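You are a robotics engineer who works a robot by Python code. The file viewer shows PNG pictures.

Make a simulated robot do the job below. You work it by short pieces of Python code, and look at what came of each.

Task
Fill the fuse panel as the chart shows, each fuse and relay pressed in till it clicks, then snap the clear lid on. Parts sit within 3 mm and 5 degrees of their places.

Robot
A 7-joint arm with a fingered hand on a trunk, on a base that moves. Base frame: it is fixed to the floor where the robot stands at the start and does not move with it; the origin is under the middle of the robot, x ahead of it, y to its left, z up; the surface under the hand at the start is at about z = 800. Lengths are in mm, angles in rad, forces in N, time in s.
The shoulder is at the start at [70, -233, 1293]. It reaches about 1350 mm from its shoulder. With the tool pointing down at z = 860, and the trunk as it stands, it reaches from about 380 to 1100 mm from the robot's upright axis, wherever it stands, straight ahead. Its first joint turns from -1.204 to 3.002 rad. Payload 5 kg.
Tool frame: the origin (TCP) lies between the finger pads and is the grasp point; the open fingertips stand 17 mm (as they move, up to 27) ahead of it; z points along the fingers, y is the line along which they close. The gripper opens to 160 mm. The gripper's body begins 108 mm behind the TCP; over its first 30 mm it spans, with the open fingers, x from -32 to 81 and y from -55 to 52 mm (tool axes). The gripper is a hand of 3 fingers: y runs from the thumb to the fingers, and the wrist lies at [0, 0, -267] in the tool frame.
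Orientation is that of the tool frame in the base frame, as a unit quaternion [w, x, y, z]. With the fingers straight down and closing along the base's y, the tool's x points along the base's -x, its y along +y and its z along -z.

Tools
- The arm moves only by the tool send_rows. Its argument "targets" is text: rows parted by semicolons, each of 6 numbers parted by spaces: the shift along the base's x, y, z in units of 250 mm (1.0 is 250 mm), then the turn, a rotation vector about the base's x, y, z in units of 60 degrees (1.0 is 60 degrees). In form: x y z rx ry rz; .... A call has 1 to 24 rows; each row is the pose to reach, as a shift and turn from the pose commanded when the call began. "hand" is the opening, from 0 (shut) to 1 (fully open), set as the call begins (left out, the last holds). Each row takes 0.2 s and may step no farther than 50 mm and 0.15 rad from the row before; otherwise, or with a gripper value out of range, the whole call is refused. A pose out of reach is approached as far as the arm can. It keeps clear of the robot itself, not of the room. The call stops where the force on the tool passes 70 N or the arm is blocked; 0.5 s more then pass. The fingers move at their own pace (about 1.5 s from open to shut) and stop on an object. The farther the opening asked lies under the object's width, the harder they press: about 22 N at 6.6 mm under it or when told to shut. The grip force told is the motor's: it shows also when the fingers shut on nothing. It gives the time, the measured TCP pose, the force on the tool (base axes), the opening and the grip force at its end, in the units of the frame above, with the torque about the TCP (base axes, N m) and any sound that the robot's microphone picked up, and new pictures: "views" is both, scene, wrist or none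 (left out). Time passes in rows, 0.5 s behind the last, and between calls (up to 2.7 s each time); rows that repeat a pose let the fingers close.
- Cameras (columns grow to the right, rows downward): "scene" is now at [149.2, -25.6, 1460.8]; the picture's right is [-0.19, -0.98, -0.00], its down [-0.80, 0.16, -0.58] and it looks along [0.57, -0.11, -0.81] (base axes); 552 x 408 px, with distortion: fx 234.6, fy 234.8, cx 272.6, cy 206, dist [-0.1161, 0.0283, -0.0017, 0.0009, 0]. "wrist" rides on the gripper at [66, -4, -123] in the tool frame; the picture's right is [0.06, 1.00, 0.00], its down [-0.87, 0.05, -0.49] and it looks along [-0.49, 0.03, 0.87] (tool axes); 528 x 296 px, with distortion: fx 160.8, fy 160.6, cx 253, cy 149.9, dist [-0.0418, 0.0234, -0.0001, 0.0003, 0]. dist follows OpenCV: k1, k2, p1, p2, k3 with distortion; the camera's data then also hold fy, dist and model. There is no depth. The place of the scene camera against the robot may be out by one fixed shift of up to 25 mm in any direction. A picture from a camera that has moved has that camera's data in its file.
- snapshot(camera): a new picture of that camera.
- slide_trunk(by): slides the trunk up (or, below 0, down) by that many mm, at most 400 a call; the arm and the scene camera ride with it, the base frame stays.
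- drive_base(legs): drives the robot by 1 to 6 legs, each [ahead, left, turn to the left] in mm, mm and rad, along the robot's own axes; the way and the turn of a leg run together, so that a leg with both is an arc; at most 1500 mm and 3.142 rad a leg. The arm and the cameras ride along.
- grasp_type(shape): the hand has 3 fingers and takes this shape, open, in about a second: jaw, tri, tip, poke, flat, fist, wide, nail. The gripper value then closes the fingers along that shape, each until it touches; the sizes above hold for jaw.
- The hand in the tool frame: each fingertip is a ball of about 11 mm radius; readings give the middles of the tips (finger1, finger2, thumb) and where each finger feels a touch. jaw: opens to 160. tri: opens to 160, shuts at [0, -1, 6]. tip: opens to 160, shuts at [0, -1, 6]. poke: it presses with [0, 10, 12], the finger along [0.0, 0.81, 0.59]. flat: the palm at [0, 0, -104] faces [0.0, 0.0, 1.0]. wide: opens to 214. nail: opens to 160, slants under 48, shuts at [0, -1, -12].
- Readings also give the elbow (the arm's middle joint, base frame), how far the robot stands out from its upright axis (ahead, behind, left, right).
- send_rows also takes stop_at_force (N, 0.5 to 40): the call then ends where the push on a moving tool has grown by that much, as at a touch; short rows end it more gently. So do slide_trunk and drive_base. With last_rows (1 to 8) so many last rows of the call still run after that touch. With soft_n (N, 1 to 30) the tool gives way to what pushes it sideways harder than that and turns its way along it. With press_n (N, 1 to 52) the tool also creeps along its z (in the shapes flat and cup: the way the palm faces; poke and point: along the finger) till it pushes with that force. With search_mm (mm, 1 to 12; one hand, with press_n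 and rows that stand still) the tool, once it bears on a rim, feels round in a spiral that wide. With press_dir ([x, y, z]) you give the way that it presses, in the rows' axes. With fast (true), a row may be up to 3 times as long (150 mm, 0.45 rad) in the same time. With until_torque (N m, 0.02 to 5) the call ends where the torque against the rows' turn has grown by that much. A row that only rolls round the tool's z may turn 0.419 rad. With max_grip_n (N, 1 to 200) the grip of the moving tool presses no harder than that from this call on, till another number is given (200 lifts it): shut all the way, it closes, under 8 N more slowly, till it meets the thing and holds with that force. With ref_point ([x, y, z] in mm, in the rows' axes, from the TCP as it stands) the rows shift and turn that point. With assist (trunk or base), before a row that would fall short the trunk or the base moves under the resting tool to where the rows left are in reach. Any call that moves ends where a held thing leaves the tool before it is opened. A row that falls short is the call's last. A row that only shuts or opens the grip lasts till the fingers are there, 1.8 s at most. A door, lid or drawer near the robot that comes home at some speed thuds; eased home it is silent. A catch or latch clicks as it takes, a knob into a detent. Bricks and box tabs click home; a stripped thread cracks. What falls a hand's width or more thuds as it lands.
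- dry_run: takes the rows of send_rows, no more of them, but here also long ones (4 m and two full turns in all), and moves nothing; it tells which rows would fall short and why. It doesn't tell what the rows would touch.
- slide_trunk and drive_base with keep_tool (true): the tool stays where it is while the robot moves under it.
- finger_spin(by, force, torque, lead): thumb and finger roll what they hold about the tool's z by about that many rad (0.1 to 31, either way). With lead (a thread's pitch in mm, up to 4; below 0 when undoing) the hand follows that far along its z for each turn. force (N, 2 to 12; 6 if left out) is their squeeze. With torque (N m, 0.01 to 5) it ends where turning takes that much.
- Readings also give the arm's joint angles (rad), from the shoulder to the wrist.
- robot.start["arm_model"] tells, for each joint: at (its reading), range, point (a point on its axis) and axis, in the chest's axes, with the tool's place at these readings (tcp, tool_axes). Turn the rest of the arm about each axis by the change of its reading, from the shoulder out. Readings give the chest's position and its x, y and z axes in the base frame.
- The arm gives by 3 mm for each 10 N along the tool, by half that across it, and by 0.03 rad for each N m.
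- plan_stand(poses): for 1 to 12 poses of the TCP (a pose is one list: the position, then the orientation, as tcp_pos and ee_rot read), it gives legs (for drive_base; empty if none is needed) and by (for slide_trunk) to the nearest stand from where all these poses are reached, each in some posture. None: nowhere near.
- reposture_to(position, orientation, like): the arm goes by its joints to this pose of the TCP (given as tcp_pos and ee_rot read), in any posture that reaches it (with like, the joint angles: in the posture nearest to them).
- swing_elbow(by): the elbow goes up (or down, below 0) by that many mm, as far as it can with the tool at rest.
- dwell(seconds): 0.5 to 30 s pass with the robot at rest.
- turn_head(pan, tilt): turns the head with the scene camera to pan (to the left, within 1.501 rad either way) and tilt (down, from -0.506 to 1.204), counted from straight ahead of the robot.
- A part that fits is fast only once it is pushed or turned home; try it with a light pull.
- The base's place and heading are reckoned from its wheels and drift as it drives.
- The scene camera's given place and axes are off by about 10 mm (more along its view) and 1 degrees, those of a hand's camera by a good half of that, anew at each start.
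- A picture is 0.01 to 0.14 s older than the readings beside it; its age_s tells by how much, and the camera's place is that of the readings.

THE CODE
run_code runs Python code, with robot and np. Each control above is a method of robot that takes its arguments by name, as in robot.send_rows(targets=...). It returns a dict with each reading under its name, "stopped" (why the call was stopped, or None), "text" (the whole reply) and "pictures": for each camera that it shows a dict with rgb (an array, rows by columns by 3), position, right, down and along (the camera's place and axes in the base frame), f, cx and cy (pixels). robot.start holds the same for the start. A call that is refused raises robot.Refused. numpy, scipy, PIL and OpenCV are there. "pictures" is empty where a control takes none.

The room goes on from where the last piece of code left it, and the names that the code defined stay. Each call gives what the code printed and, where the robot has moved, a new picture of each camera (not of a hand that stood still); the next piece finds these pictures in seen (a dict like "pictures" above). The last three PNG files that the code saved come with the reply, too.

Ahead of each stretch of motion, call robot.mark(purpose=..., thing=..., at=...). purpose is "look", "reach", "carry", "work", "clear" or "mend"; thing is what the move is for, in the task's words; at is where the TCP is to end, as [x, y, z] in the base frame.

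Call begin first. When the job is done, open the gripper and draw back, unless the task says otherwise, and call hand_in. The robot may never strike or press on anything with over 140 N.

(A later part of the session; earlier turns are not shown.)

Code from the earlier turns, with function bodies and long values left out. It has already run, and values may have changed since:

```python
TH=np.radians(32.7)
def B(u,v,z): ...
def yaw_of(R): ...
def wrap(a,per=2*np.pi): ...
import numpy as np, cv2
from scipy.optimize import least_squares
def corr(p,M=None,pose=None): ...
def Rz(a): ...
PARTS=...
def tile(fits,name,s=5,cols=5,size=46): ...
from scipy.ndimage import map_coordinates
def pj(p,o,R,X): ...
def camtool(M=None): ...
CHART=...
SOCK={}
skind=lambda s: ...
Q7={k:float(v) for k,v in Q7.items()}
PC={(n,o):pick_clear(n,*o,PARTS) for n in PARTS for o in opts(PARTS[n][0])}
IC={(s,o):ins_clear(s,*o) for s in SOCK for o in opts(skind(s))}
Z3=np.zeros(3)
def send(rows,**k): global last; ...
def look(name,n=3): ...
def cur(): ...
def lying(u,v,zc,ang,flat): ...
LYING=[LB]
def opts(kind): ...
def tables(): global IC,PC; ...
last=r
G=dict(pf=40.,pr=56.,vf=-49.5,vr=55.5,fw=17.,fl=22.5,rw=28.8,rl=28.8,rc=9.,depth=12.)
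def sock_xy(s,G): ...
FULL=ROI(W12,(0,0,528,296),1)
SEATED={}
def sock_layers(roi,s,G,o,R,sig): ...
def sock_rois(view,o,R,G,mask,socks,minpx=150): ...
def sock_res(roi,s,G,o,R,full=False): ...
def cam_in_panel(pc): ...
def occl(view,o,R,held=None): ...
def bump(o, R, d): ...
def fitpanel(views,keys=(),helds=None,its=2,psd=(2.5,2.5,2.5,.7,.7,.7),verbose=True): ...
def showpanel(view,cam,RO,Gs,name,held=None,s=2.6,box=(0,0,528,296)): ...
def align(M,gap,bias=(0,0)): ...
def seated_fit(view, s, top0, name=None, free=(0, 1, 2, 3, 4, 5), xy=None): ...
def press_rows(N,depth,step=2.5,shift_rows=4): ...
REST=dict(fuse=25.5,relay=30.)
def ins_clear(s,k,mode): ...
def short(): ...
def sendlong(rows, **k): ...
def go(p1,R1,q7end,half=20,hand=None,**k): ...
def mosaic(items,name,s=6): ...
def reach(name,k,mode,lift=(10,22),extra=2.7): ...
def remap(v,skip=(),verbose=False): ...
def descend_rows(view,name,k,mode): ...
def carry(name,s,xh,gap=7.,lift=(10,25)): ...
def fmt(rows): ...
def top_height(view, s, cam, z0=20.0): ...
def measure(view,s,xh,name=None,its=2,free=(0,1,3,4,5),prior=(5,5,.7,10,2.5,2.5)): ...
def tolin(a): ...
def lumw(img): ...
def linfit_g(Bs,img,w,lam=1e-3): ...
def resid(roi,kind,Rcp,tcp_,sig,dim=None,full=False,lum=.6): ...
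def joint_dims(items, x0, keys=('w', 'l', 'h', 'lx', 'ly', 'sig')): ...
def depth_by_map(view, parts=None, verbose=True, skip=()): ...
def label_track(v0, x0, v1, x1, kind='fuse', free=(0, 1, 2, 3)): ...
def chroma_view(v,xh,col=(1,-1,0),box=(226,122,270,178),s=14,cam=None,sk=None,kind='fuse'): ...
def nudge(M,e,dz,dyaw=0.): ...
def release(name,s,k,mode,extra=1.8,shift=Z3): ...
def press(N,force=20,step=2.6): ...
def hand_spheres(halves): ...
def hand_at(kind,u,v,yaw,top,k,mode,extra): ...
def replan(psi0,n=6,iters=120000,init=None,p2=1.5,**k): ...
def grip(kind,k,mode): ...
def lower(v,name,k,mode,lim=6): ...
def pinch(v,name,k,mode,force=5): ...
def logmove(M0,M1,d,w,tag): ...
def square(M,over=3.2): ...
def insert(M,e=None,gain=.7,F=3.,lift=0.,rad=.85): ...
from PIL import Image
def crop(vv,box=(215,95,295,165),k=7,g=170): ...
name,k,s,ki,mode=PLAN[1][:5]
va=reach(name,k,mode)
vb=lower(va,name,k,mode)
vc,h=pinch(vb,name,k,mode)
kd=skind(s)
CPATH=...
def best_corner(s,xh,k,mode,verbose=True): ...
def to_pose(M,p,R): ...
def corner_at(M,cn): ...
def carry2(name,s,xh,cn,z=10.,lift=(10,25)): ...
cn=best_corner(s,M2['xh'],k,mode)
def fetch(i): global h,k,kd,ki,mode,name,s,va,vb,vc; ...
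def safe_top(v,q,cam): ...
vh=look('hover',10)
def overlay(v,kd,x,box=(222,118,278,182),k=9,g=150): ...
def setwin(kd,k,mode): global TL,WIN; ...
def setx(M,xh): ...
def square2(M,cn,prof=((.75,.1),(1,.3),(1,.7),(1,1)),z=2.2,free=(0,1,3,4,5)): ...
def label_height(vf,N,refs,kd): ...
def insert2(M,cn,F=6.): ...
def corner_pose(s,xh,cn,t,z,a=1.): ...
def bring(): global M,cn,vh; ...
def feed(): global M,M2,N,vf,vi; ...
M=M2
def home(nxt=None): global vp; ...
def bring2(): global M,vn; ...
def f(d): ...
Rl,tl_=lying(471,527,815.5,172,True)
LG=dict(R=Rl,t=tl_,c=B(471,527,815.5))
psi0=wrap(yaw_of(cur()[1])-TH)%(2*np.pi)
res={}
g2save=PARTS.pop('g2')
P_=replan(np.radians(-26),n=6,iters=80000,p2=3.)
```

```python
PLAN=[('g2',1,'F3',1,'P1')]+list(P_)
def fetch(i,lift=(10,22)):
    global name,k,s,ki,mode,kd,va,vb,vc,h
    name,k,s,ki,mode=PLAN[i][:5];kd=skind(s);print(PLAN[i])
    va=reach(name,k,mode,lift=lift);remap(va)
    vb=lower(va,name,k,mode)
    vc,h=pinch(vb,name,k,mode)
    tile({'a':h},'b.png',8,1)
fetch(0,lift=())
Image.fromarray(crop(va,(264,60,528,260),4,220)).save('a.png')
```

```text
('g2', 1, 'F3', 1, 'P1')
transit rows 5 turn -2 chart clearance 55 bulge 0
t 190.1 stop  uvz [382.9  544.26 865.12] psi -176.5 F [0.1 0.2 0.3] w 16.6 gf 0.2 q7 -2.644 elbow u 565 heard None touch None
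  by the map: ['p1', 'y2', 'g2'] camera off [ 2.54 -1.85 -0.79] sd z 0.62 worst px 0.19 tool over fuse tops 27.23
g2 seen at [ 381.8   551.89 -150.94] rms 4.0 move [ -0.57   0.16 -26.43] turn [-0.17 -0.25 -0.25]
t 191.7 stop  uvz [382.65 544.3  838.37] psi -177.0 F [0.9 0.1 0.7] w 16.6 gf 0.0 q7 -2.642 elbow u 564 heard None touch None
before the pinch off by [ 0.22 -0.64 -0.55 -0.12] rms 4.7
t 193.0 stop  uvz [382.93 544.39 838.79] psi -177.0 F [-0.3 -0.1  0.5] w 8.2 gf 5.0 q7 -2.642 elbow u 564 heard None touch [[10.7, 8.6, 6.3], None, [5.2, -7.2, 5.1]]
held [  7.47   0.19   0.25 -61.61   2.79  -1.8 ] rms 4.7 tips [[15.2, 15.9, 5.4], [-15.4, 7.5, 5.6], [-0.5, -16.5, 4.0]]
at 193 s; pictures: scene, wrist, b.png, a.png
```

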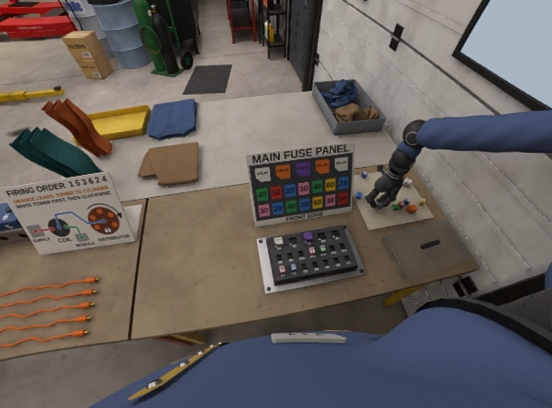

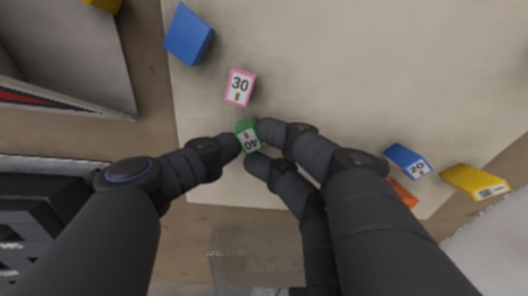

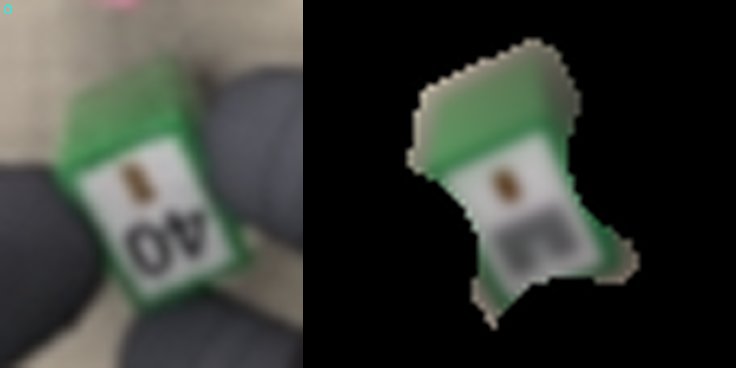

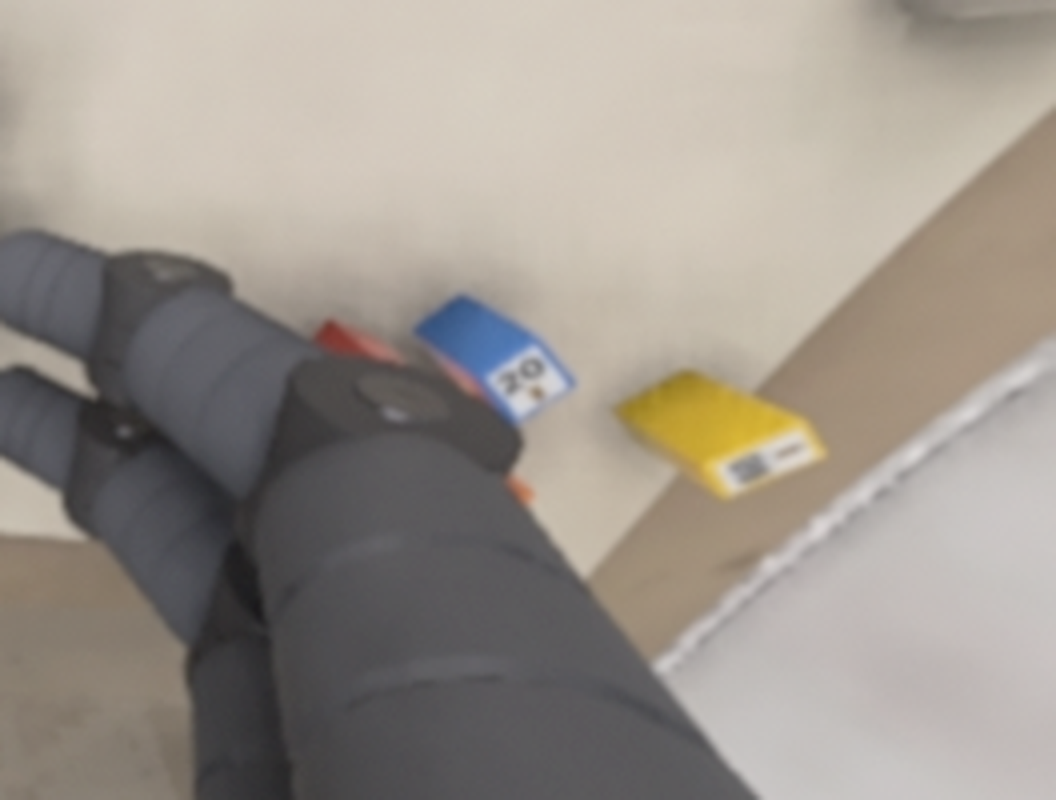

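```python
bring2()
```

```text
corner clearances {(1, 1): 1.9, (1, -1): 2.0, (-1, 1): -1.5, (-1, -1): -1.2} -> (1, -1)
transit rows 32 turn -210 chart clearance 47 bulge 0
transit rows 28 turn -210 chart clearance 47 bulge 0
transit rows 25 turn -210 chart clearance 47 bulge 0
transit rows 23 turn -210 chart clearance 47 bulge 0
t 197.9 stop  uvz [ 10.26 329.51 891.82] psi -27.4 F [-0.7 -0.3 -0.5] w 8.1 gf 4.8 q7 1.812 elbow u 483 heard None touch [[11.6, 7.6, 6.6], None, [4.7, -8.1, 5.5]]
held [  7.52  -0.58   0.25 -61.4   -0.11  -1.08] rms 4.2 | foot [-4.68 -0.02 16.94] top [-0.15 -2.07 43.98] turn [4.36 9.46 0.75] | sockets 2 panel [ 47.8  373.93 848.03] [-0.05 -0.42  0.45]
corner [-5.03 -0.3  13.  ]
{'F12': 17.4, 'F11': 17.0, 'R1': None, 'R3': 21.9, 'F1': 19.5, 'F2': 17.0}
t 199.1 stop  uvz [ 12.74 330.61 881.08] psi -28.1 F [0.1 0.2 0.2] w 8.1 gf 5.0 q7 1.911 elbow u 461 heard None touch [[10.8, 7.8, 6.1], None, [5.5, -8.0, 4.7]]
held [  7.47  -0.5    0.25 -61.21  -0.06  -0.8 ] rms 4.1 | foot [0.2  2.55 2.95] top [ 2.72  0.45 30.26] turn [ 4.37  5.28 -0.08] | sockets 3 panel [ 46.34 372.85 850.4 ] [-0.16  0.16  0.74]
   square asked [  2.4    0.86 -10.81] [ 0.1  -3.43 -0.89] miss [ 0.65  1.51 -2.67] [ 0.12 -0.78 -0.33]
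  corner at [-0.06 -2.74 -0.44] want [-1.  -1.2]
at 199 s; pictures: scene, wrist, b.png, a.png
```

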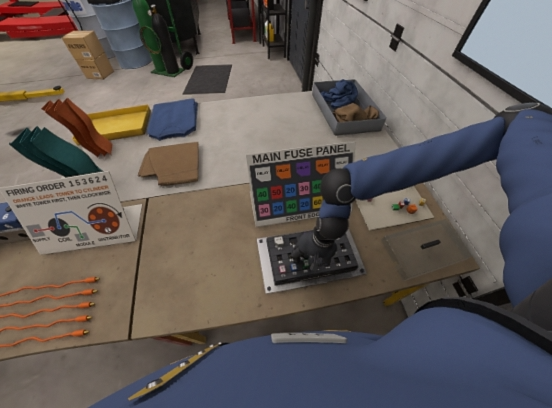

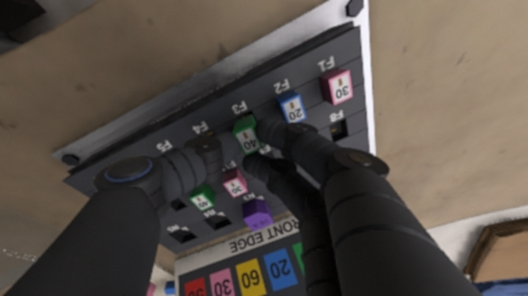

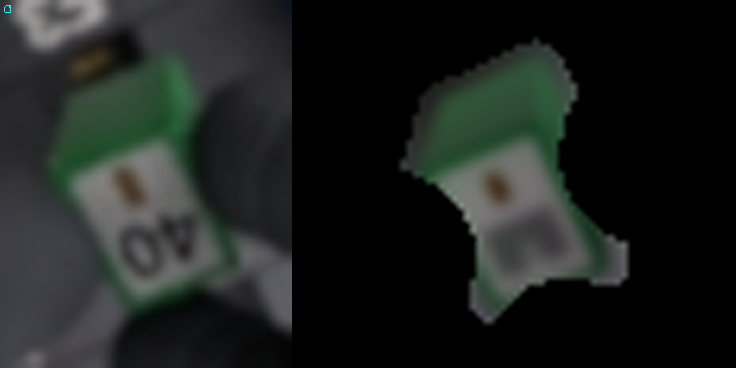

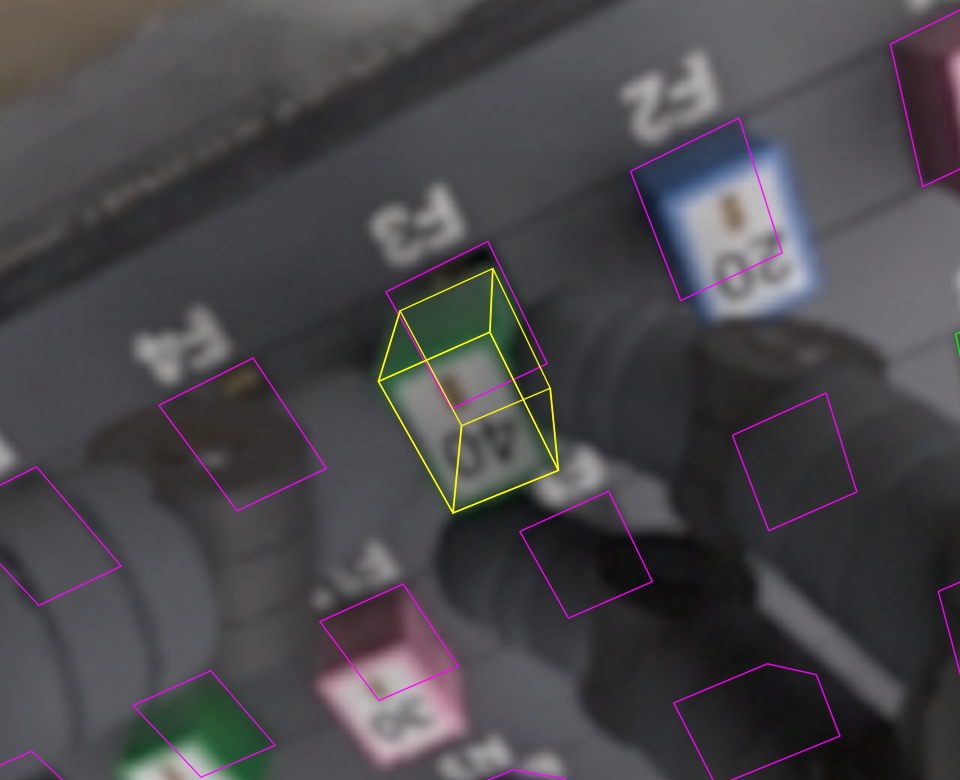

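```python
PX=np.arange(-150,150,.25)+.125;PY=np.arange(-90,90,.25)+.125
GX,GY=np.meshgrid(PX,PY);GP=np.c_[GX.ravel(),GY.ravel(),np.zeros(GX.size)]
def generic_held(view):
    o,R=camtool();m=np.zeros(FULL.nx.shape,np.uint8)
    V=np.array([[x,y,z] for x in (-24,28) for y in (-21,21) for z in (-1,35)],float);cv2.fillConvexPoly(m,cv2.convexHull(np.round(pj(view,o,R,V)).astype(np.int32)),1);return m>0
def panel_ortho(view,cam,mask):
    o,R=cam;c=(GP-o)@R;ok=(c[:,2]>20)&(np.abs(c[:,:2]/np.maximum(c[:,2:],1)).max(1)<1.7)
    uv=np.full((len(GP),2),-9.);uv[ok]=pj(view,o,R,GP[ok]);uv=uv.reshape(GX.shape+(2,)).astype(np.float32)
    im=cv2.remap(view['f32'].mean(2).astype(np.float32),uv[...,0],uv[...,1],cv2.INTER_CUBIC)
    mk=cv2.remap((~mask).astype(np.float32),uv[...,0],uv[...,1],cv2.INTER_LINEAR,borderValue=0)>.99
    gy0,gx0=np.gradient(uv[...,0],.25);gy1,gx1=np.gradient(uv[...,1],.25);res=np.minimum(np.hypot(gx0,gx1),np.hypot(gy0,gy1))
    return im,mk&(uv[...,0]>2)&(uv[...,0]<525)&(uv[...,1]>2)&(uv[...,1]<293),res
cand={n:globals()[n] for n in ['v2','v3','v4','v5','v6','W12','W13','W14','W15','W16','W17','W18','vv','lg','lp','vn2','vn3','vf','vp','v0','vi']}
seen_ids=set();REG=[]
save=dict(SEATED)
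for n,v in cand.items():
    if id(v['f32']) in seen_ids: continue
    seen_ids.add(id(v['f32']));pc=v.get('est') or corr(v)
    o,R=cam_in_panel(pc)
    if abs(o[0])>260 or abs(o[1])>170 or o[2]>260: continue
    SEATED.clear();SEATED.update({q:save[q]+8 for q in save} if n in ('vf','vp','vi') else {'F11':26,'F12':26,'R1':30})
    cams,_,RO=fitpanel([pc],its=2,verbose=False,helds=[('relay',np.array([0,0,0,0,0,0.]))])
    print(n,cams[0][0].round(1),len(RO[0]))
    if len(RO[0])>=6: REG.append((n,v,cams[0],occl(pc,*cams[0])|generic_held(v)))
SEATED.clear();SEATED.update(save)
```

```text
W12 [ 64.8  49.1 146.4] 9
W13 [ 59.3  46.4 138.3] 9
W14 [ 61.1  48.  137.9] 9
W15 [ 59.9  47.4 134.1] 9
W16 [ 60.4  47.9 133.9] 9
W17 [ 61.3  47.6 158.4] 9
W18 [ 72.9  52.9 145.4] 7
vv [-63.  -37.  137.7] 11
vn3 [-63.  -35.5 137.3] 11
vf [-133.7  -35.2  157.1] 6
vp [-137.2  -23.   145.7] 6
v0 [-175.2   19.2  139.3] 7
vi [-134.2  -34.7  137.5] 3
at 199 s; pictures: none, as the robot has not moved
```

```python
acc=np.zeros(GX.shape);wt=np.zeros(GX.shape)
from scipy.ndimage import gaussian_filter
for n,v,cam,mask in REG:
    im,mk,res=panel_ortho(v,cam,mask);med=np.median(im[mk&(np.abs(GX)<135)&(np.abs(GY)<70)]);w=mk*res**4
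    acc+=im/med*w;wt+=w
mos=acc/np.maximum(wt,1e-9)
Image.fromarray(np.clip(mos[::-1]*70,0,255).astype(np.uint8)).save('a.png')
import glob,os,PIL
print(glob.glob('/usr/share/fonts/**/*.ttf',recursive=True)[:10]);
try:
    import matplotlib;print(glob.glob(os.path.dirname(matplotlib.__file__)+'/mpl-data/fonts/ttf/DejaVuSans*'))
except Exception as e: print(e)
print(PIL.__version__)
```

```text
[]
No module named 'matplotlib'
12.3.0
at 199 s; pictures: a.png
```

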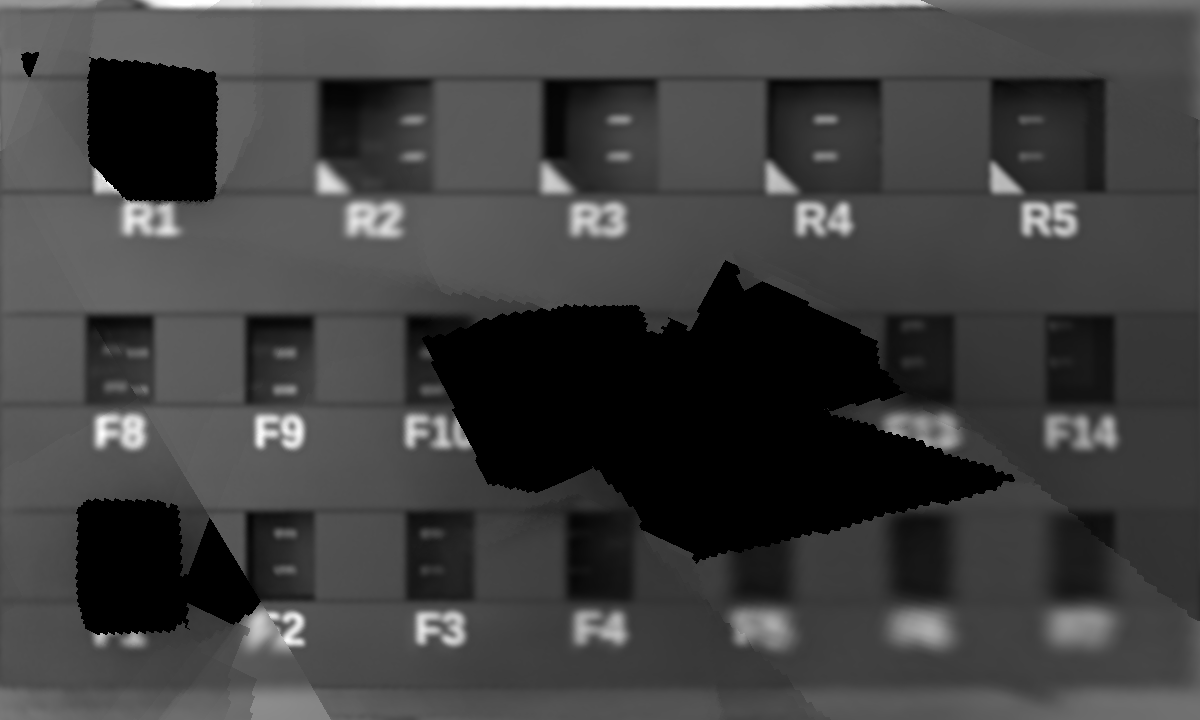

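```python
def lab_grid(s):
    c=sock_xy(s,G);hl=14.1 if s[0]=='R' else 11.05;w=12 if len(s)==3 else 10
    X,Y=np.meshgrid(np.arange(-w,w+.1,.8),np.arange(-13.6,-1.1,.8));return np.c_[X.ravel()+c[0],Y.ravel()+c[1]-hl,0*X.ravel()],np.c_[X.ravel()/w,(Y.ravel()+7)/6]
LGRID={s:lab_grid(s) for s in SOCK};LTMP={}
def lab_visible(view,cam,mask,s):
    o,R=cam;X=LGRID[s][0];c=(X-o)@R
    if (c[:,2]<20).any() or np.abs(c[:,:2]/c[:,2:]).max()>1.6: return None
    uv=pj(view,o,R,X);ok=(uv[:,0]>3)&(uv[:,0]<524)&(uv[:,1]>3)&(uv[:,1]<292);ui=np.clip(np.round(uv).astype(int),0,[527,295]);ok&=~mask[ui[:,1],ui[:,0]]
    u3=pj(view,o,R,X.mean(0)+np.array([[0,0,0],[1,0,0],[0,1,0.]]));res=np.linalg.svd(u3[1:]-u3[0])[1][-1]
    return ok,res,uv
def learn(view,cam,mask,verbose=True):
    g_=view['f32'].mean(2);new=[]
    for s in SOCK:
        r=lab_visible(view,cam,mask,s)
        if r is None or r[0].mean()<.97 or r[1]<.5: continue
        t=map_coordinates(g_,r[2].T[::-1],order=3);t=(t-np.percentile(t,20))/(np.percentile(t,97)-np.percentile(t,20))
        if s not in LTMP or r[1]>LTMP[s][1]*1.12: LTMP[s]=(t,r[1]);new.append(s)
    if verbose and new: print('  learnt labels',new)
for n,v,cam,mask in REG: learn(v,cam,mask,False)
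print({s:round(v[1],2) for s,v in LTMP.items()})
fitpanel0=fitpanel
def fitpanel(views,keys=(),helds=None,its=2,psd=(2.5,2.5,.6,.4,.4,.4),verbose=False):
    view=views[0];cam=cam_in_panel(view);tot=np.zeros(6);g_=spline_filter(view['f32'].mean(2),3);psd=np.array(psd);LB_={}
    for it in range(its+1):
        mask=occl(view,*cam,helds[0] if helds else None);RO=sock_rois(view,*cam,G,mask,[s for s in SOCK if s not in SEATED]);LB_={}
        for s in LTMP:
            r=lab_visible(view,cam,mask,s)
            if r is not None and r[0].mean()>.55 and r[1]>.45:
                ok=r[0];A=np.c_[LTMP[s][0][ok],np.ones(ok.sum()),LGRID[s][1][ok]];LB_[s]=(LGRID[s][0][ok],np.eye(ok.sum())-A@np.linalg.pinv(A),.45*min(r[1],LTMP[s][1]))
        def f(d):
            o,R=bump(*cam,d);out=[sock_res(r_,s,G,o,R) for s,r_ in RO.items()]
            for X,Pm,w in LB_.values(): out.append(w*Pm@map_coordinates(g_,pj(view,o,R,X).T[::-1],order=3,prefilter=False))
            return np.concatenate(out+[(tot+d)/psd*9])
        def jac(d):
            f0=f(d);return np.stack([(f(d+.1*e)-f0)/.1 for e in np.eye(6)],1)
        s_=least_squares(f,np.zeros(6),jac,loss='soft_l1',f_scale=5,max_nfev=10,xtol=1e-3,ftol=1e-4);cam=bump(*cam,s_.x);tot+=s_.x
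    global PANINFO
    PANINFO=dict(labels=list(LB_),sd=np.sqrt(np.diag(np.linalg.inv(s_.jac.T@s_.jac)))*9,mask=mask,moved=tot)
    RO=dict(RO);RO.update({'L'+s:None for s in LB_})
    return [cam],G,[RO]
from scipy.ndimage import spline_filter
vn=look('near',8)
M=measure(vn,s,M['xh'],name='a.png',prior=(5,5,.7,10,1.5,1.));print(PANINFO['labels'],PANINFO['sd'],PANINFO['moved'],corner_at(M,cn))
Mh=measure(vh,s,M['xh'],prior=(5,5,.7,10,1.5,1.));print(PANINFO['labels'],PANINFO['sd'],corner_at(Mh,cn))
```

```text
{'F3': np.float64(1.29), 'F4': np.float64(1.05), 'F14': np.float64(0.94), 'R2': np.float64(1.01), 'R3': np.float64(1.0), 'R4': np.float64(1.18), 'R5': np.float64(1.21), 'F2': np.float64(0.54), 'F9': np.float64(1.33), 'F8': np.float64(1.12), 'R1': np.float64(1.12)}
held [  7.47  -0.5    0.25 -61.23  -0.07  -0.66] rms 4.3 | foot [0.46 2.06 3.11] top [ 3.11 -0.01 30.4 ] turn [ 4.33  5.52 -0.  ] | sockets 9 panel [ 46.21 373.28 850.38] [-0.23  0.02  0.64]
['F3', 'F4', 'R4', 'R5', 'F2', 'F8'] [0.05 0.06 0.1  0.39 0.19 0.11] [-0.81  0.2  -0.38  0.82 -0.06  0.83] [ 0.21 -2.26 -0.31]
held [  7.51  -0.59   0.25 -61.44  -0.29  -0.68] rms 4.2 | foot [-4.26  1.42 14.64] top [ 0.24 -0.57 41.7 ] turn [4.22 9.4  0.55] | sockets 8 panel [ 46.93 372.49 849.92] [-0.18 -0.02  0.67]
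['F3', 'F4', 'R4', 'F2', 'F8'] [0.05 0.07 0.12 0.44 0.25 0.12] [-4.63 -1.7  10.74]
at 199 s; pictures: a.png
```

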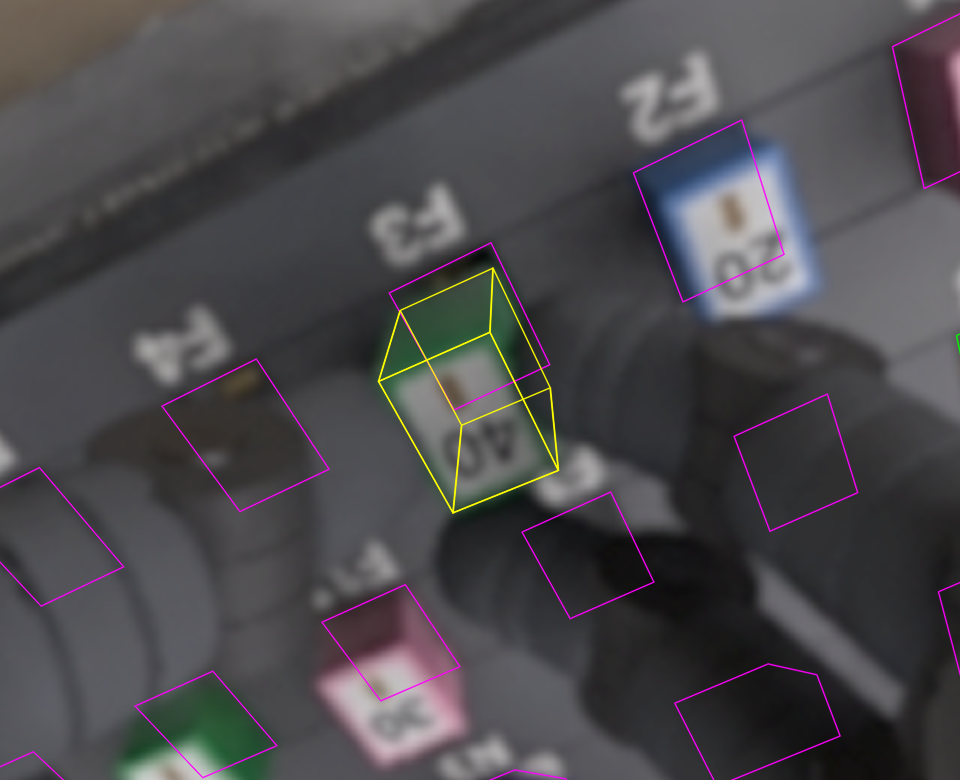

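```python
learn(vn,M['cam'],PANINFO['mask']) if False else None
def insert2(M,cn,F=6.,aend=0.):
    ax=1 if k%2==0 else 0;rows=[];z0=corner_at(M,cn)[2]
    for i,(t,z,a) in enumerate(CPATH):
        tt=np.array([t,t],float)
        if i>=6: tt[ax]=max(t,.55)
        rows.append(to_pose(M,*corner_pose(M['s'],M['xh'],cn,tt,min(z,z0),max(a,aend))))
    r=send(rows,stop_at_force=F);short()
    v=look('in',3);M1=measure(v,M['s'],M['xh'],its=1,name='a.png',free=(0,1,3),prior=(5,5,.7,10,1.,1.));logmove(M,M1,*rows[-1],'insert')
    learn(v,M1['cam'],PANINFO['mask']);return v,M1
M0=M;vi,M2=insert2(M,cn,aend=.2)
print(label_track(vn,M0['xh'],vi,M2['xh'],kind=kd))
```

```text
t 201.1 stop  uvz [ 11.19 330.13 876.2 ] psi -28.2 F [-0.7 -0.7  2.2] w 8.5 gf 5.1 q7 2.005 elbow u 430 heard None touch [[11.3, 8.2, 6.1], None, [4.6, -8.0, 4.1]]
held [  6.93  -0.76   0.25 -61.12  -0.07  -0.66] rms 3.6 | foot [ 2.06  0.32 -1.97] top [ 2.79 -0.11 25.51] turn [0.91 1.52 0.04] | sockets 9 panel [ 45.47 372.98 850.32] [-0.42  0.06  0.67]
   insert asked [-1.96 -0.44 -5.25] [-3.43 -4.32  0.01] miss [1.14 0.   0.19] [ 0.01  0.32 -0.06]
(array([  6.79,  -0.72,   0.58, -60.93,  -0.07,  -0.66]), 2.7)
at 201 s; pictures: scene, wrist, a.png
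```

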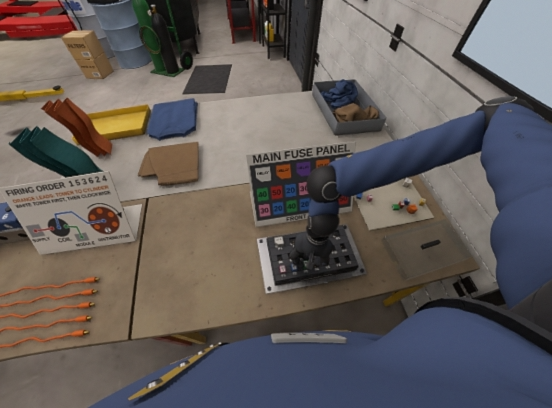

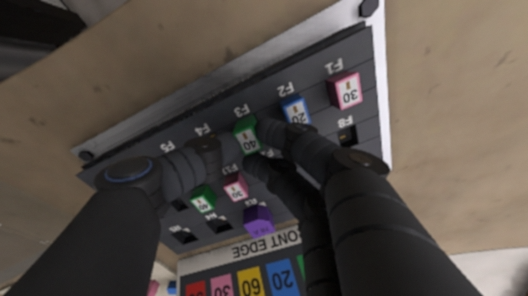

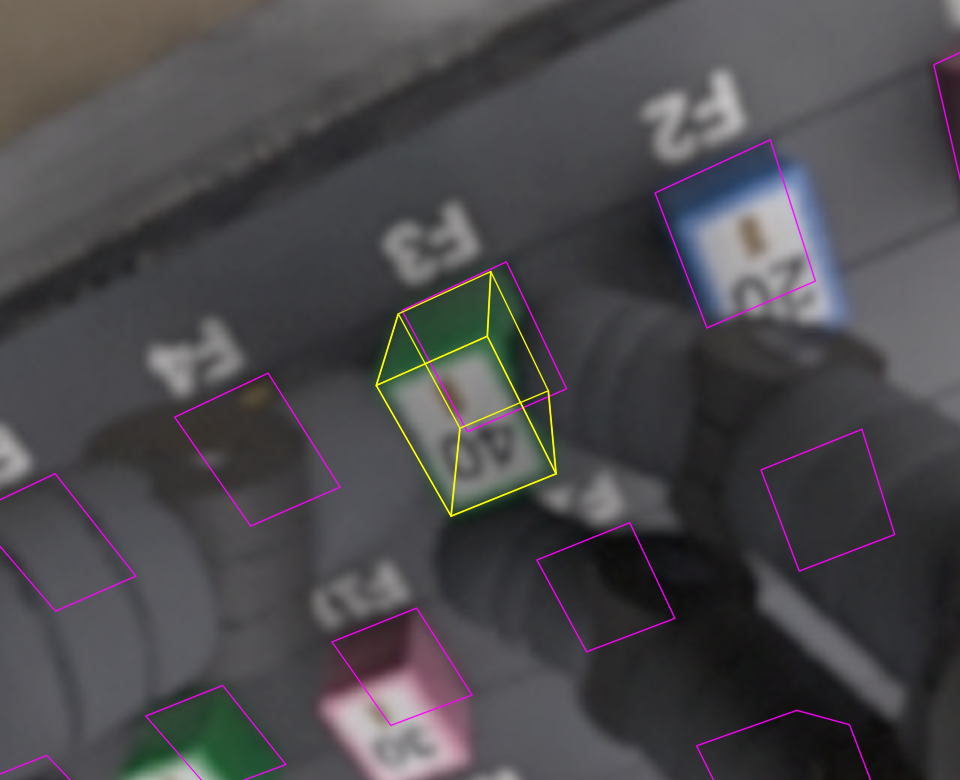

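```python
M=M2
d=M['Rpan']@np.array([-1.9,0,0.]);r=send([(d*.6,Z3),(d,Z3)],stop_at_force=4);short()
vf,N=release(name,s,k,mode,extra=1.5)
learn(vf,fitpanel([vf['est']])[0][0],PANINFO['mask']|generic_held(vf))
```

```text
t 201.8 stop  uvz [  9.85 330.14 876.27] psi -28.2 F [ 0.5 -0.9  3. ] w 8.5 gf 4.9 q7 2.012 elbow u 427 heard None touch [[10.5, 6.3, 5.1], None, [4.8, -8.8, 4.1]]
t 204.1 stop  uvz [  9.97 330.08 896.5 ] psi -28.2 F [-0.1 -0.3  0.2] w 15.4 gf 0.0 q7 2.051 elbow u 426 heard None touch None
F3 top at [ 1.06  0.39 25.47] sd [0.1  0.09 0.  ] turn [-0.33  3.53  0.73] rms 2.8 tool [ 4.06  6.5  44.5 ]
at 204 s; pictures: scene, wrist, b.png
```

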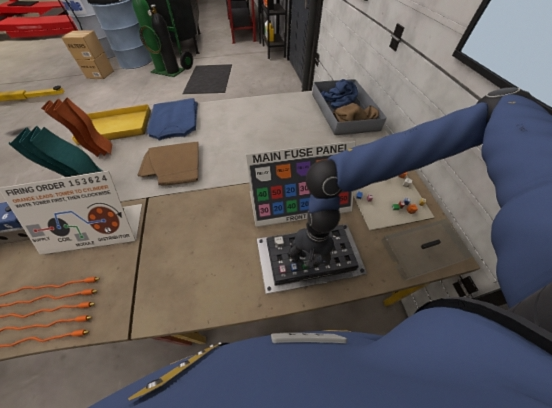

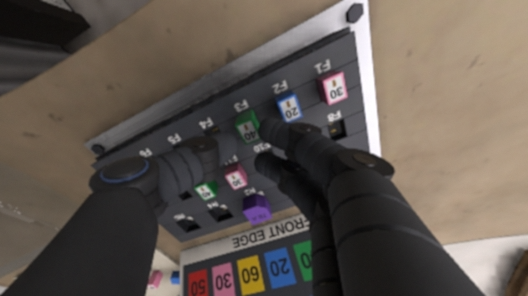

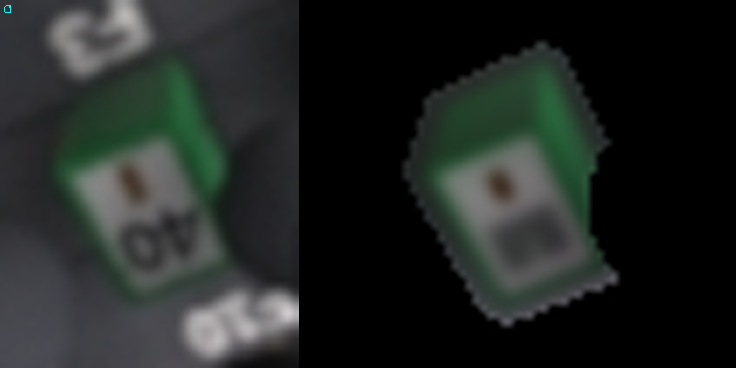

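```python
home(1)
```

```text
t 207.3 stop stopped in row 12: the force on the tool changed b uvz [  0.08 326.27 883.8 ] psi -28.2 F [ 0.8 -0.4  4.3] w 0.0 gf 5.4 q7 2.072 elbow u 409 heard snap touch [None, None, [-2.7, -2.9, 11.3]]
  tool over panel 34.3 heard snap tips [[14.7, 8.4, 6.6], [-15.5, 8.0, 5.7], [0.5, -5.2, 3.9]]
('b2', 2, 'F10', 2, 'P1', -93, 68, 9, 9)
transit rows 21 turn -65 chart clearance 32 bulge 0.75
t 212.6 stop  uvz [412.66 725.21 864.94] psi -92.7 F [ 1.1 -0.1  0. ] w 21.6 gf 0.1 q7 1.974 elbow u 487 heard None touch None
map shift [ 1.01 -1.41] {'p1': [-0.3, -0.0, -0.6], 'r2': [0.1, 0.8, -0.5], 'W2': [-0.1, -0.0, -0.3], 'O2': [0.6, 0.0, -0.9]}
  by the map: ['p1', 'b2', 'r2', 'W2', 'O2'] camera off [ 0.61 -2.41 -1.23] sd z 0.45 worst px 0.43 tool over fuse tops 26.33
b2 seen at [ 404.84  723.42 -159.93] rms 4.1 move [ -0.76  -1.74 -25.53] turn [ 0.46 -0.1   0.35]
t 214.2 stop  uvz [412.18 723.25 838.15] psi -92.5 F [-0.6 -0.3  0.5] w 21.6 gf 0.2 q7 1.963 elbow u 485 heard None touch None
  by the map: ['p1', 'b2', 'r2', 'W2', 'O2'] camera off [ 0.35 -2.43 -0.98] sd z 0.39 worst px 0.46 tool over fuse tops -0.04
before the pinch off by [-0.63  0.12 -0.97  0.05] rms 5.2
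t 215.5 stop  uvz [411.9  722.97 838.27] psi -92.5 F [ 0.2  0.2 -0.2] w 12.6 gf 5.3 q7 1.963 elbow u 485 heard None touch [[11.2, 10.7, 6.3], None, [3.9, -9.5, 5.0]]
held [   6.75   -0.01   -0.17 -156.08    3.21   -1.59] rms 5.9 tips [[15.3, 19.0, 6.7], [-14.8, 9.3, 4.5], [-0.3, -19.4, 4.0]]
at 216 s; pictures: scene, wrist, b.png
```

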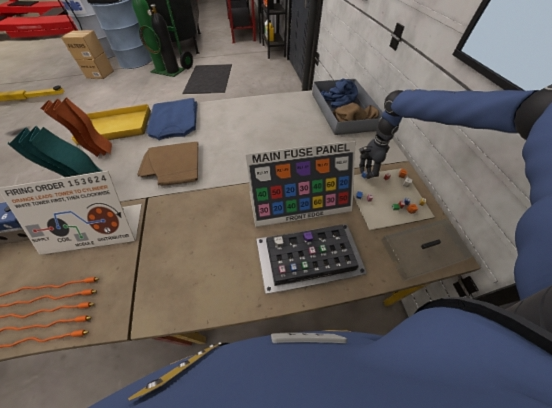

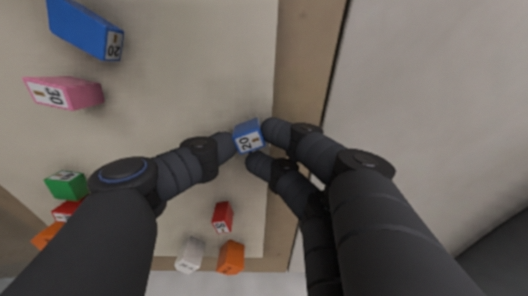

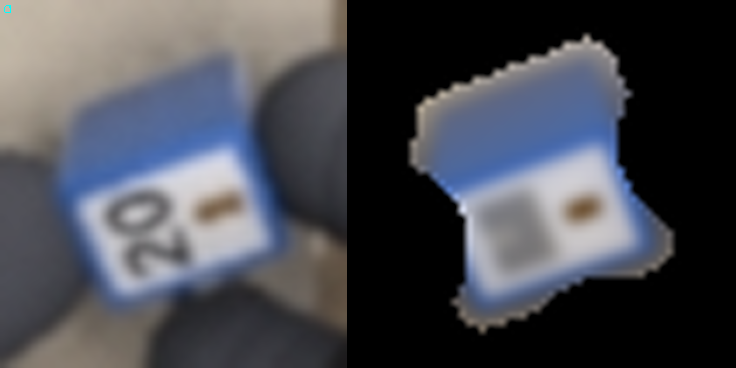

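```python
bring2()
```

```text
corner clearances {(1, 1): 4.3, (1, -1): 1.5, (-1, 1): 4.3, (-1, -1): 1.3} -> (1, 1)
transit rows 26 turn 160 chart clearance 44 bulge 1.0
transit rows 23 turn 160 chart clearance 43 bulge 1.0
t 220.6 stop  uvz [ -0.39 376.44 892.44] psi 67.2 F [-0.3 -0.5  1. ] w 13.6 gf 4.4 q7 0.227 elbow u 415 heard None touch [[12.3, 10.6, 5.7], None, [4.1, -10.5, 4.0]]
held [   6.29   -0.22   -0.17 -155.61    0.65   -0.27] rms 6.1 | foot [-3.26 -4.16 15.08] top [-0.94 -0.68 42.27] turn [-7.23  4.89  0.8 ] | sockets 8 panel [ 47.03 374.79 850.18] [-0.16  0.02  0.76]
corner [-3.65 -4.42 11.23]
{'F12': 18.3, 'F11': 17.3, 'R1': 22.2, 'R3': 21.9, 'F1': None, 'F2': None, 'F3': 16.7}
t 221.7 stop  uvz [  3.13 378.04 883.12] psi 66.5 F [ 0.3  0.3 -0.4] w 12.8 gf 4.7 q7 0.202 elbow u 429 heard None touch [[11.6, 10.9, 6.0], None, [3.9, -9.6, 4.6]]
held [   6.49    0.33   -0.17 -155.74    0.04   -1.67] rms 5.0 | foot [-1.83 -0.88  5.09] top [ 1.92  1.24 32.25] turn [-4.44  7.85 -0.26] | sockets 8 panel [ 47.03 374.22 850.58] [-0.03 -0.09  0.75]
   square asked [ 2.94  2.14 -9.07] [ 2.69  1.08 -0.98] miss [ 0.02  0.46 -0.74] [ 0.04  0.33 -0.08]
  corner at [-2.17 -1.13  1.35] want [-1.2 -1. ]
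at 222 s; pictures: scene, wrist, b.png, a.png
```

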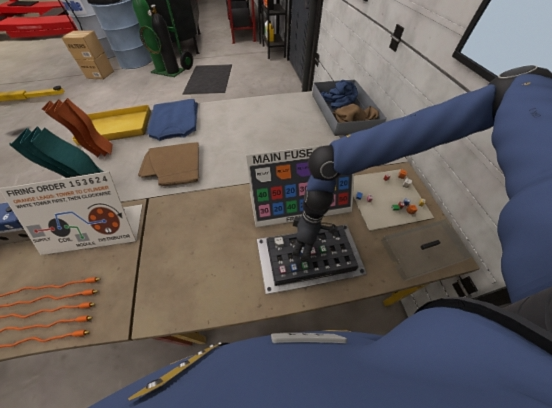

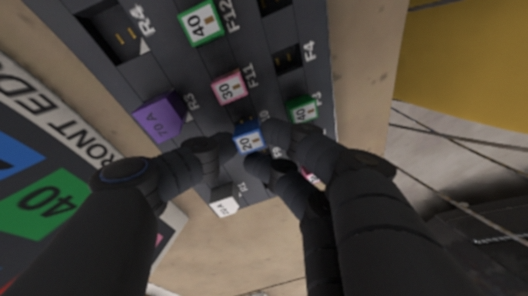

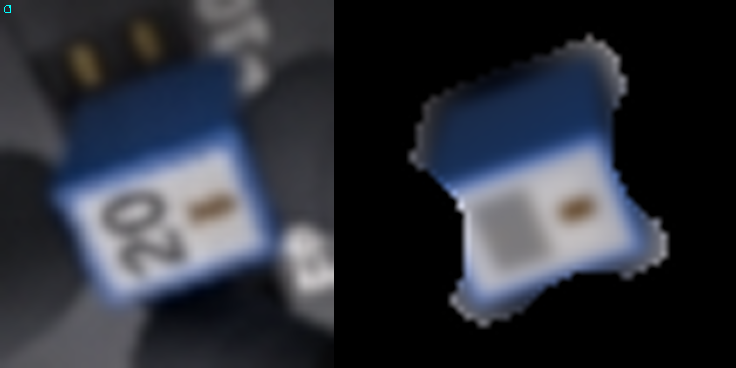

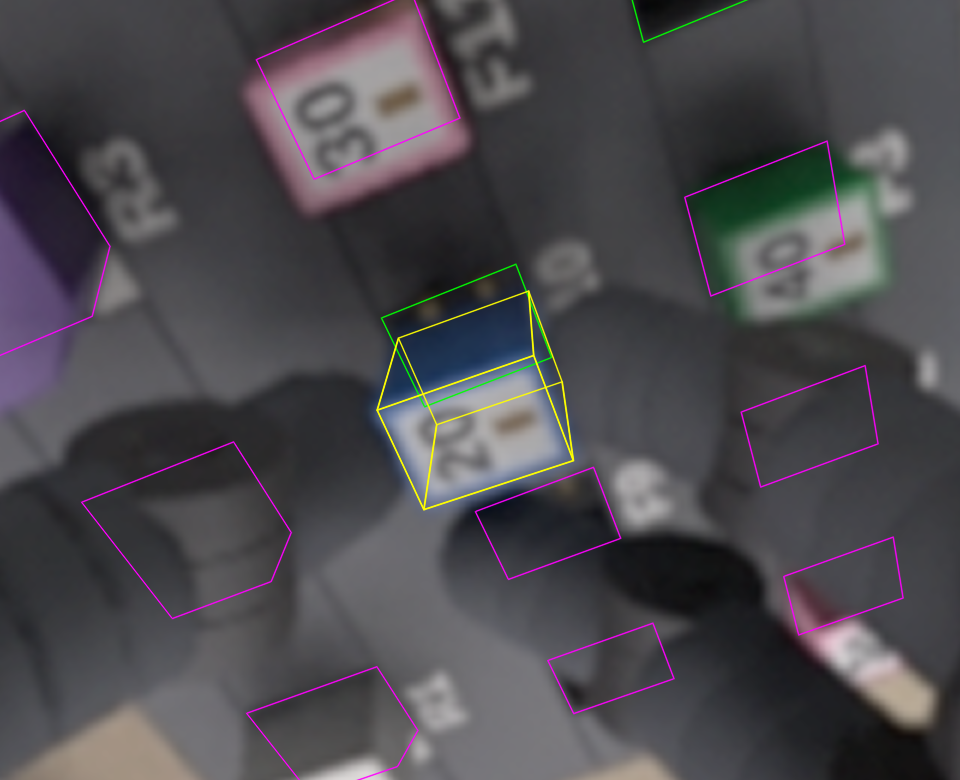

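```python
xm=M['xh'].copy();xm[5]=-1.;M=setx(M,xm);print(corner_at(M,cn))
def feed():
    global vi,M2,M,vf,N
    M0=M;vi,M2=insert2(M,cn)
    y,e=label_track(vn,M0['xh'],vi,M2['xh'],kind=kd);print('label in hand',y[:4],'was',M0['xh'][:4],e)
    fz=last['force'][2]
    if M2['top'][2]>REST[kd]+1.4 or M2['xh'][0]<M0['xh'][0]-1.5 or np.abs(M2['top'][:2]).max()>2.2 or fz>4.5: print('NOT SURE IT IS IN');return
    M=M2;e=-(M['ptool']+M['Rtool']@np.r_[grip(kd,k,mode)[0][:2],M['xh'][2]]-np.r_[sock_xy(s,G),0])[:2]*.6
    vf,N=release(name,s,k,mode,shift=M['Rpan']@np.r_[e,0] if np.linalg.norm(e)>.5 else Z3)
feed()
```

```text
[-1.86 -1.27  1.35]
t 223.8 stop  uvz [  1.19 377.44 875.54] psi 66.7 F [ 0.2 -1.5  0.7] w 12.4 gf 5.0 q7 0.375 elbow u 381 heard None touch [[11.4, 12.2, 6.3], None, [4.2, -9.6, 4.1]]
held [   6.46    0.76   -0.17 -156.03    0.04   -1.  ] rms 5.4 | foot [ 1.7   0.53 -2.01] top [ 1.55  0.44 25.49] turn [ 0.18 -0.33  0.  ] | sockets 8 panel [ 45.36 373.99 850.5 ] [-0.35  0.11  0.81]
   insert asked [-1.93 -0.7  -7.74] [ 4.72 -7.25  0.21] miss [1.73 0.23 0.47] [ 0.2  -0.32  0.29]
  learnt labels ['F4', 'R4']
label in hand [   7.25    0.85   -1.54 -156.82] was [   6.49    0.33   -0.17 -155.74] 3.49
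t 226.4 stop  uvz [ -0.49 376.91 896.43] psi 66.8 F [-0.1  0.3 -0.8] w 21.7 gf 0.1 q7 0.408 elbow u 374 heard None touch None
F10 top at [-0.12  1.08 25.49] sd [0.07 0.08 0.  ] turn [-2.29  3.25  0.01] rms 4.0 tool [-6.84  3.07 45.27]
at 226 s; pictures: scene, wrist, a.png, b.png
```

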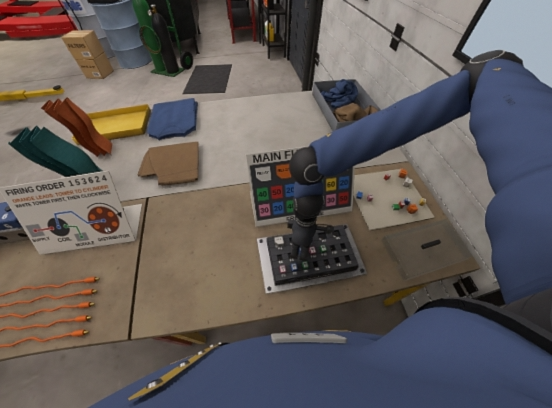

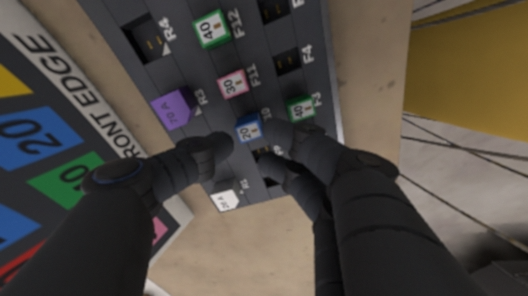

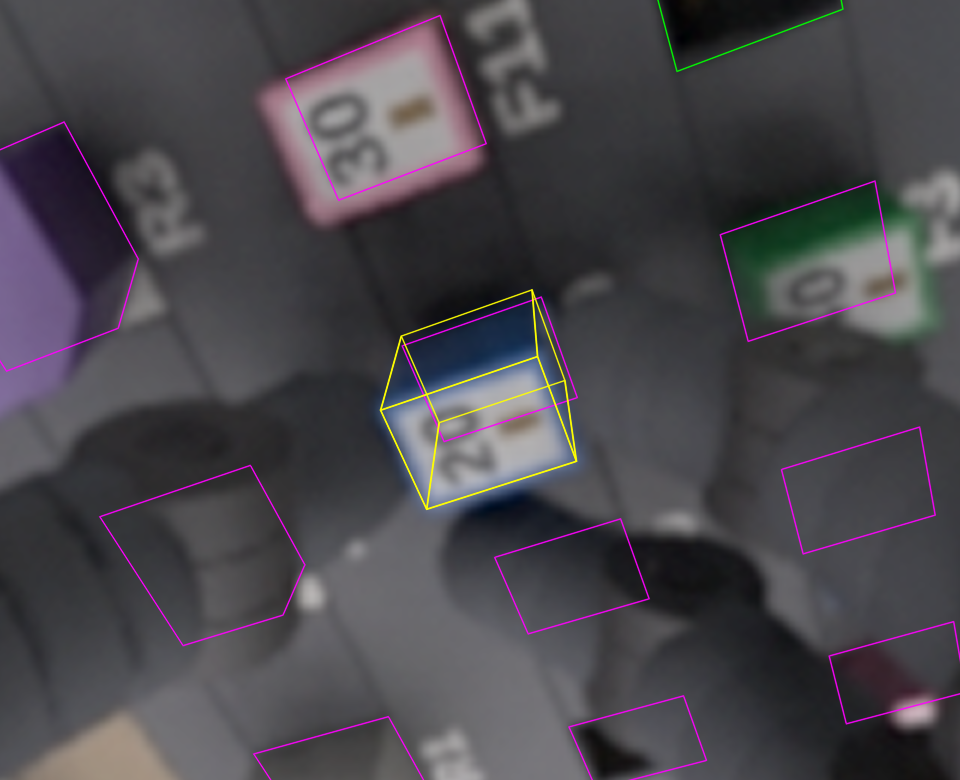

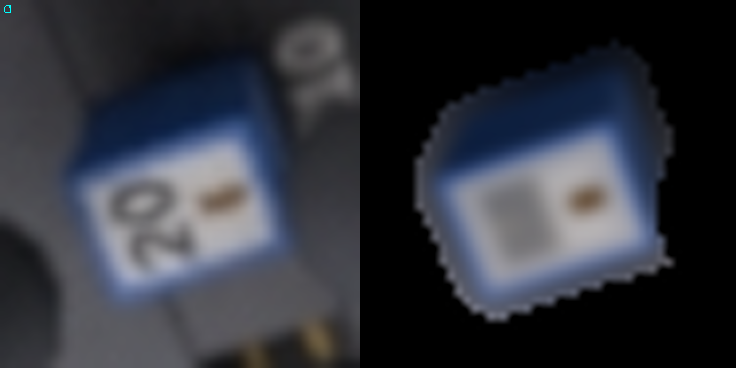

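```python
home()
if last.get('heard')=='snap':
    name,k,s,ki,mode=PLAN[2][:5];kd=skind(s);print(PLAN[2])
    va=reach(name,k,mode);remap(va)
    rows,F=descend_rows(va,name,k,mode);tile({'a':F},'b.png',8,1)
    Image.fromarray(crop(va,(100,0,430,220),3,220)).save('a.png')
```

```text
t 229.5 stop stopped in row 12: the force on the tool changed b uvz [  3.23 370.23 883.2 ] psi 67.0 F [-0.5  1.5  2.8] w 0.0 gf 5.6 q7 0.4 elbow u 378 heard snap touch [None, None, [-3.6, -4.6, 11.5]]
  tool over panel 33.8 heard snap tips [[15.1, 6.7, 5.6], [-15.0, 6.6, 5.1], [0.0, -6.4, 4.5]]
('O1', 3, 'R2', 3, 'P1', 158, 161, 9, 9)
transit rows 20 turn 91 chart clearance 103 bulge 0
t 234.0 stop  uvz [533.49 488.65 868.74] psi 156.9 F [ 1.1  0.2 -0.8] w 29.1 gf 0.0 q7 -2.445 elbow u 604 heard None touch None
map shift [0.04 0.85] {'r1': [-0.5, 0.3, -0.6], 'y2': [0.5, -0.3, -1.1]}
O1 seen at [536.59 497.36  -4.32] rms 4.1 move [ -0.46   0.65 -26.28] turn [ 0.14  0.04 -0.65]
at 234 s; pictures: scene, wrist, b.png, a.png
```

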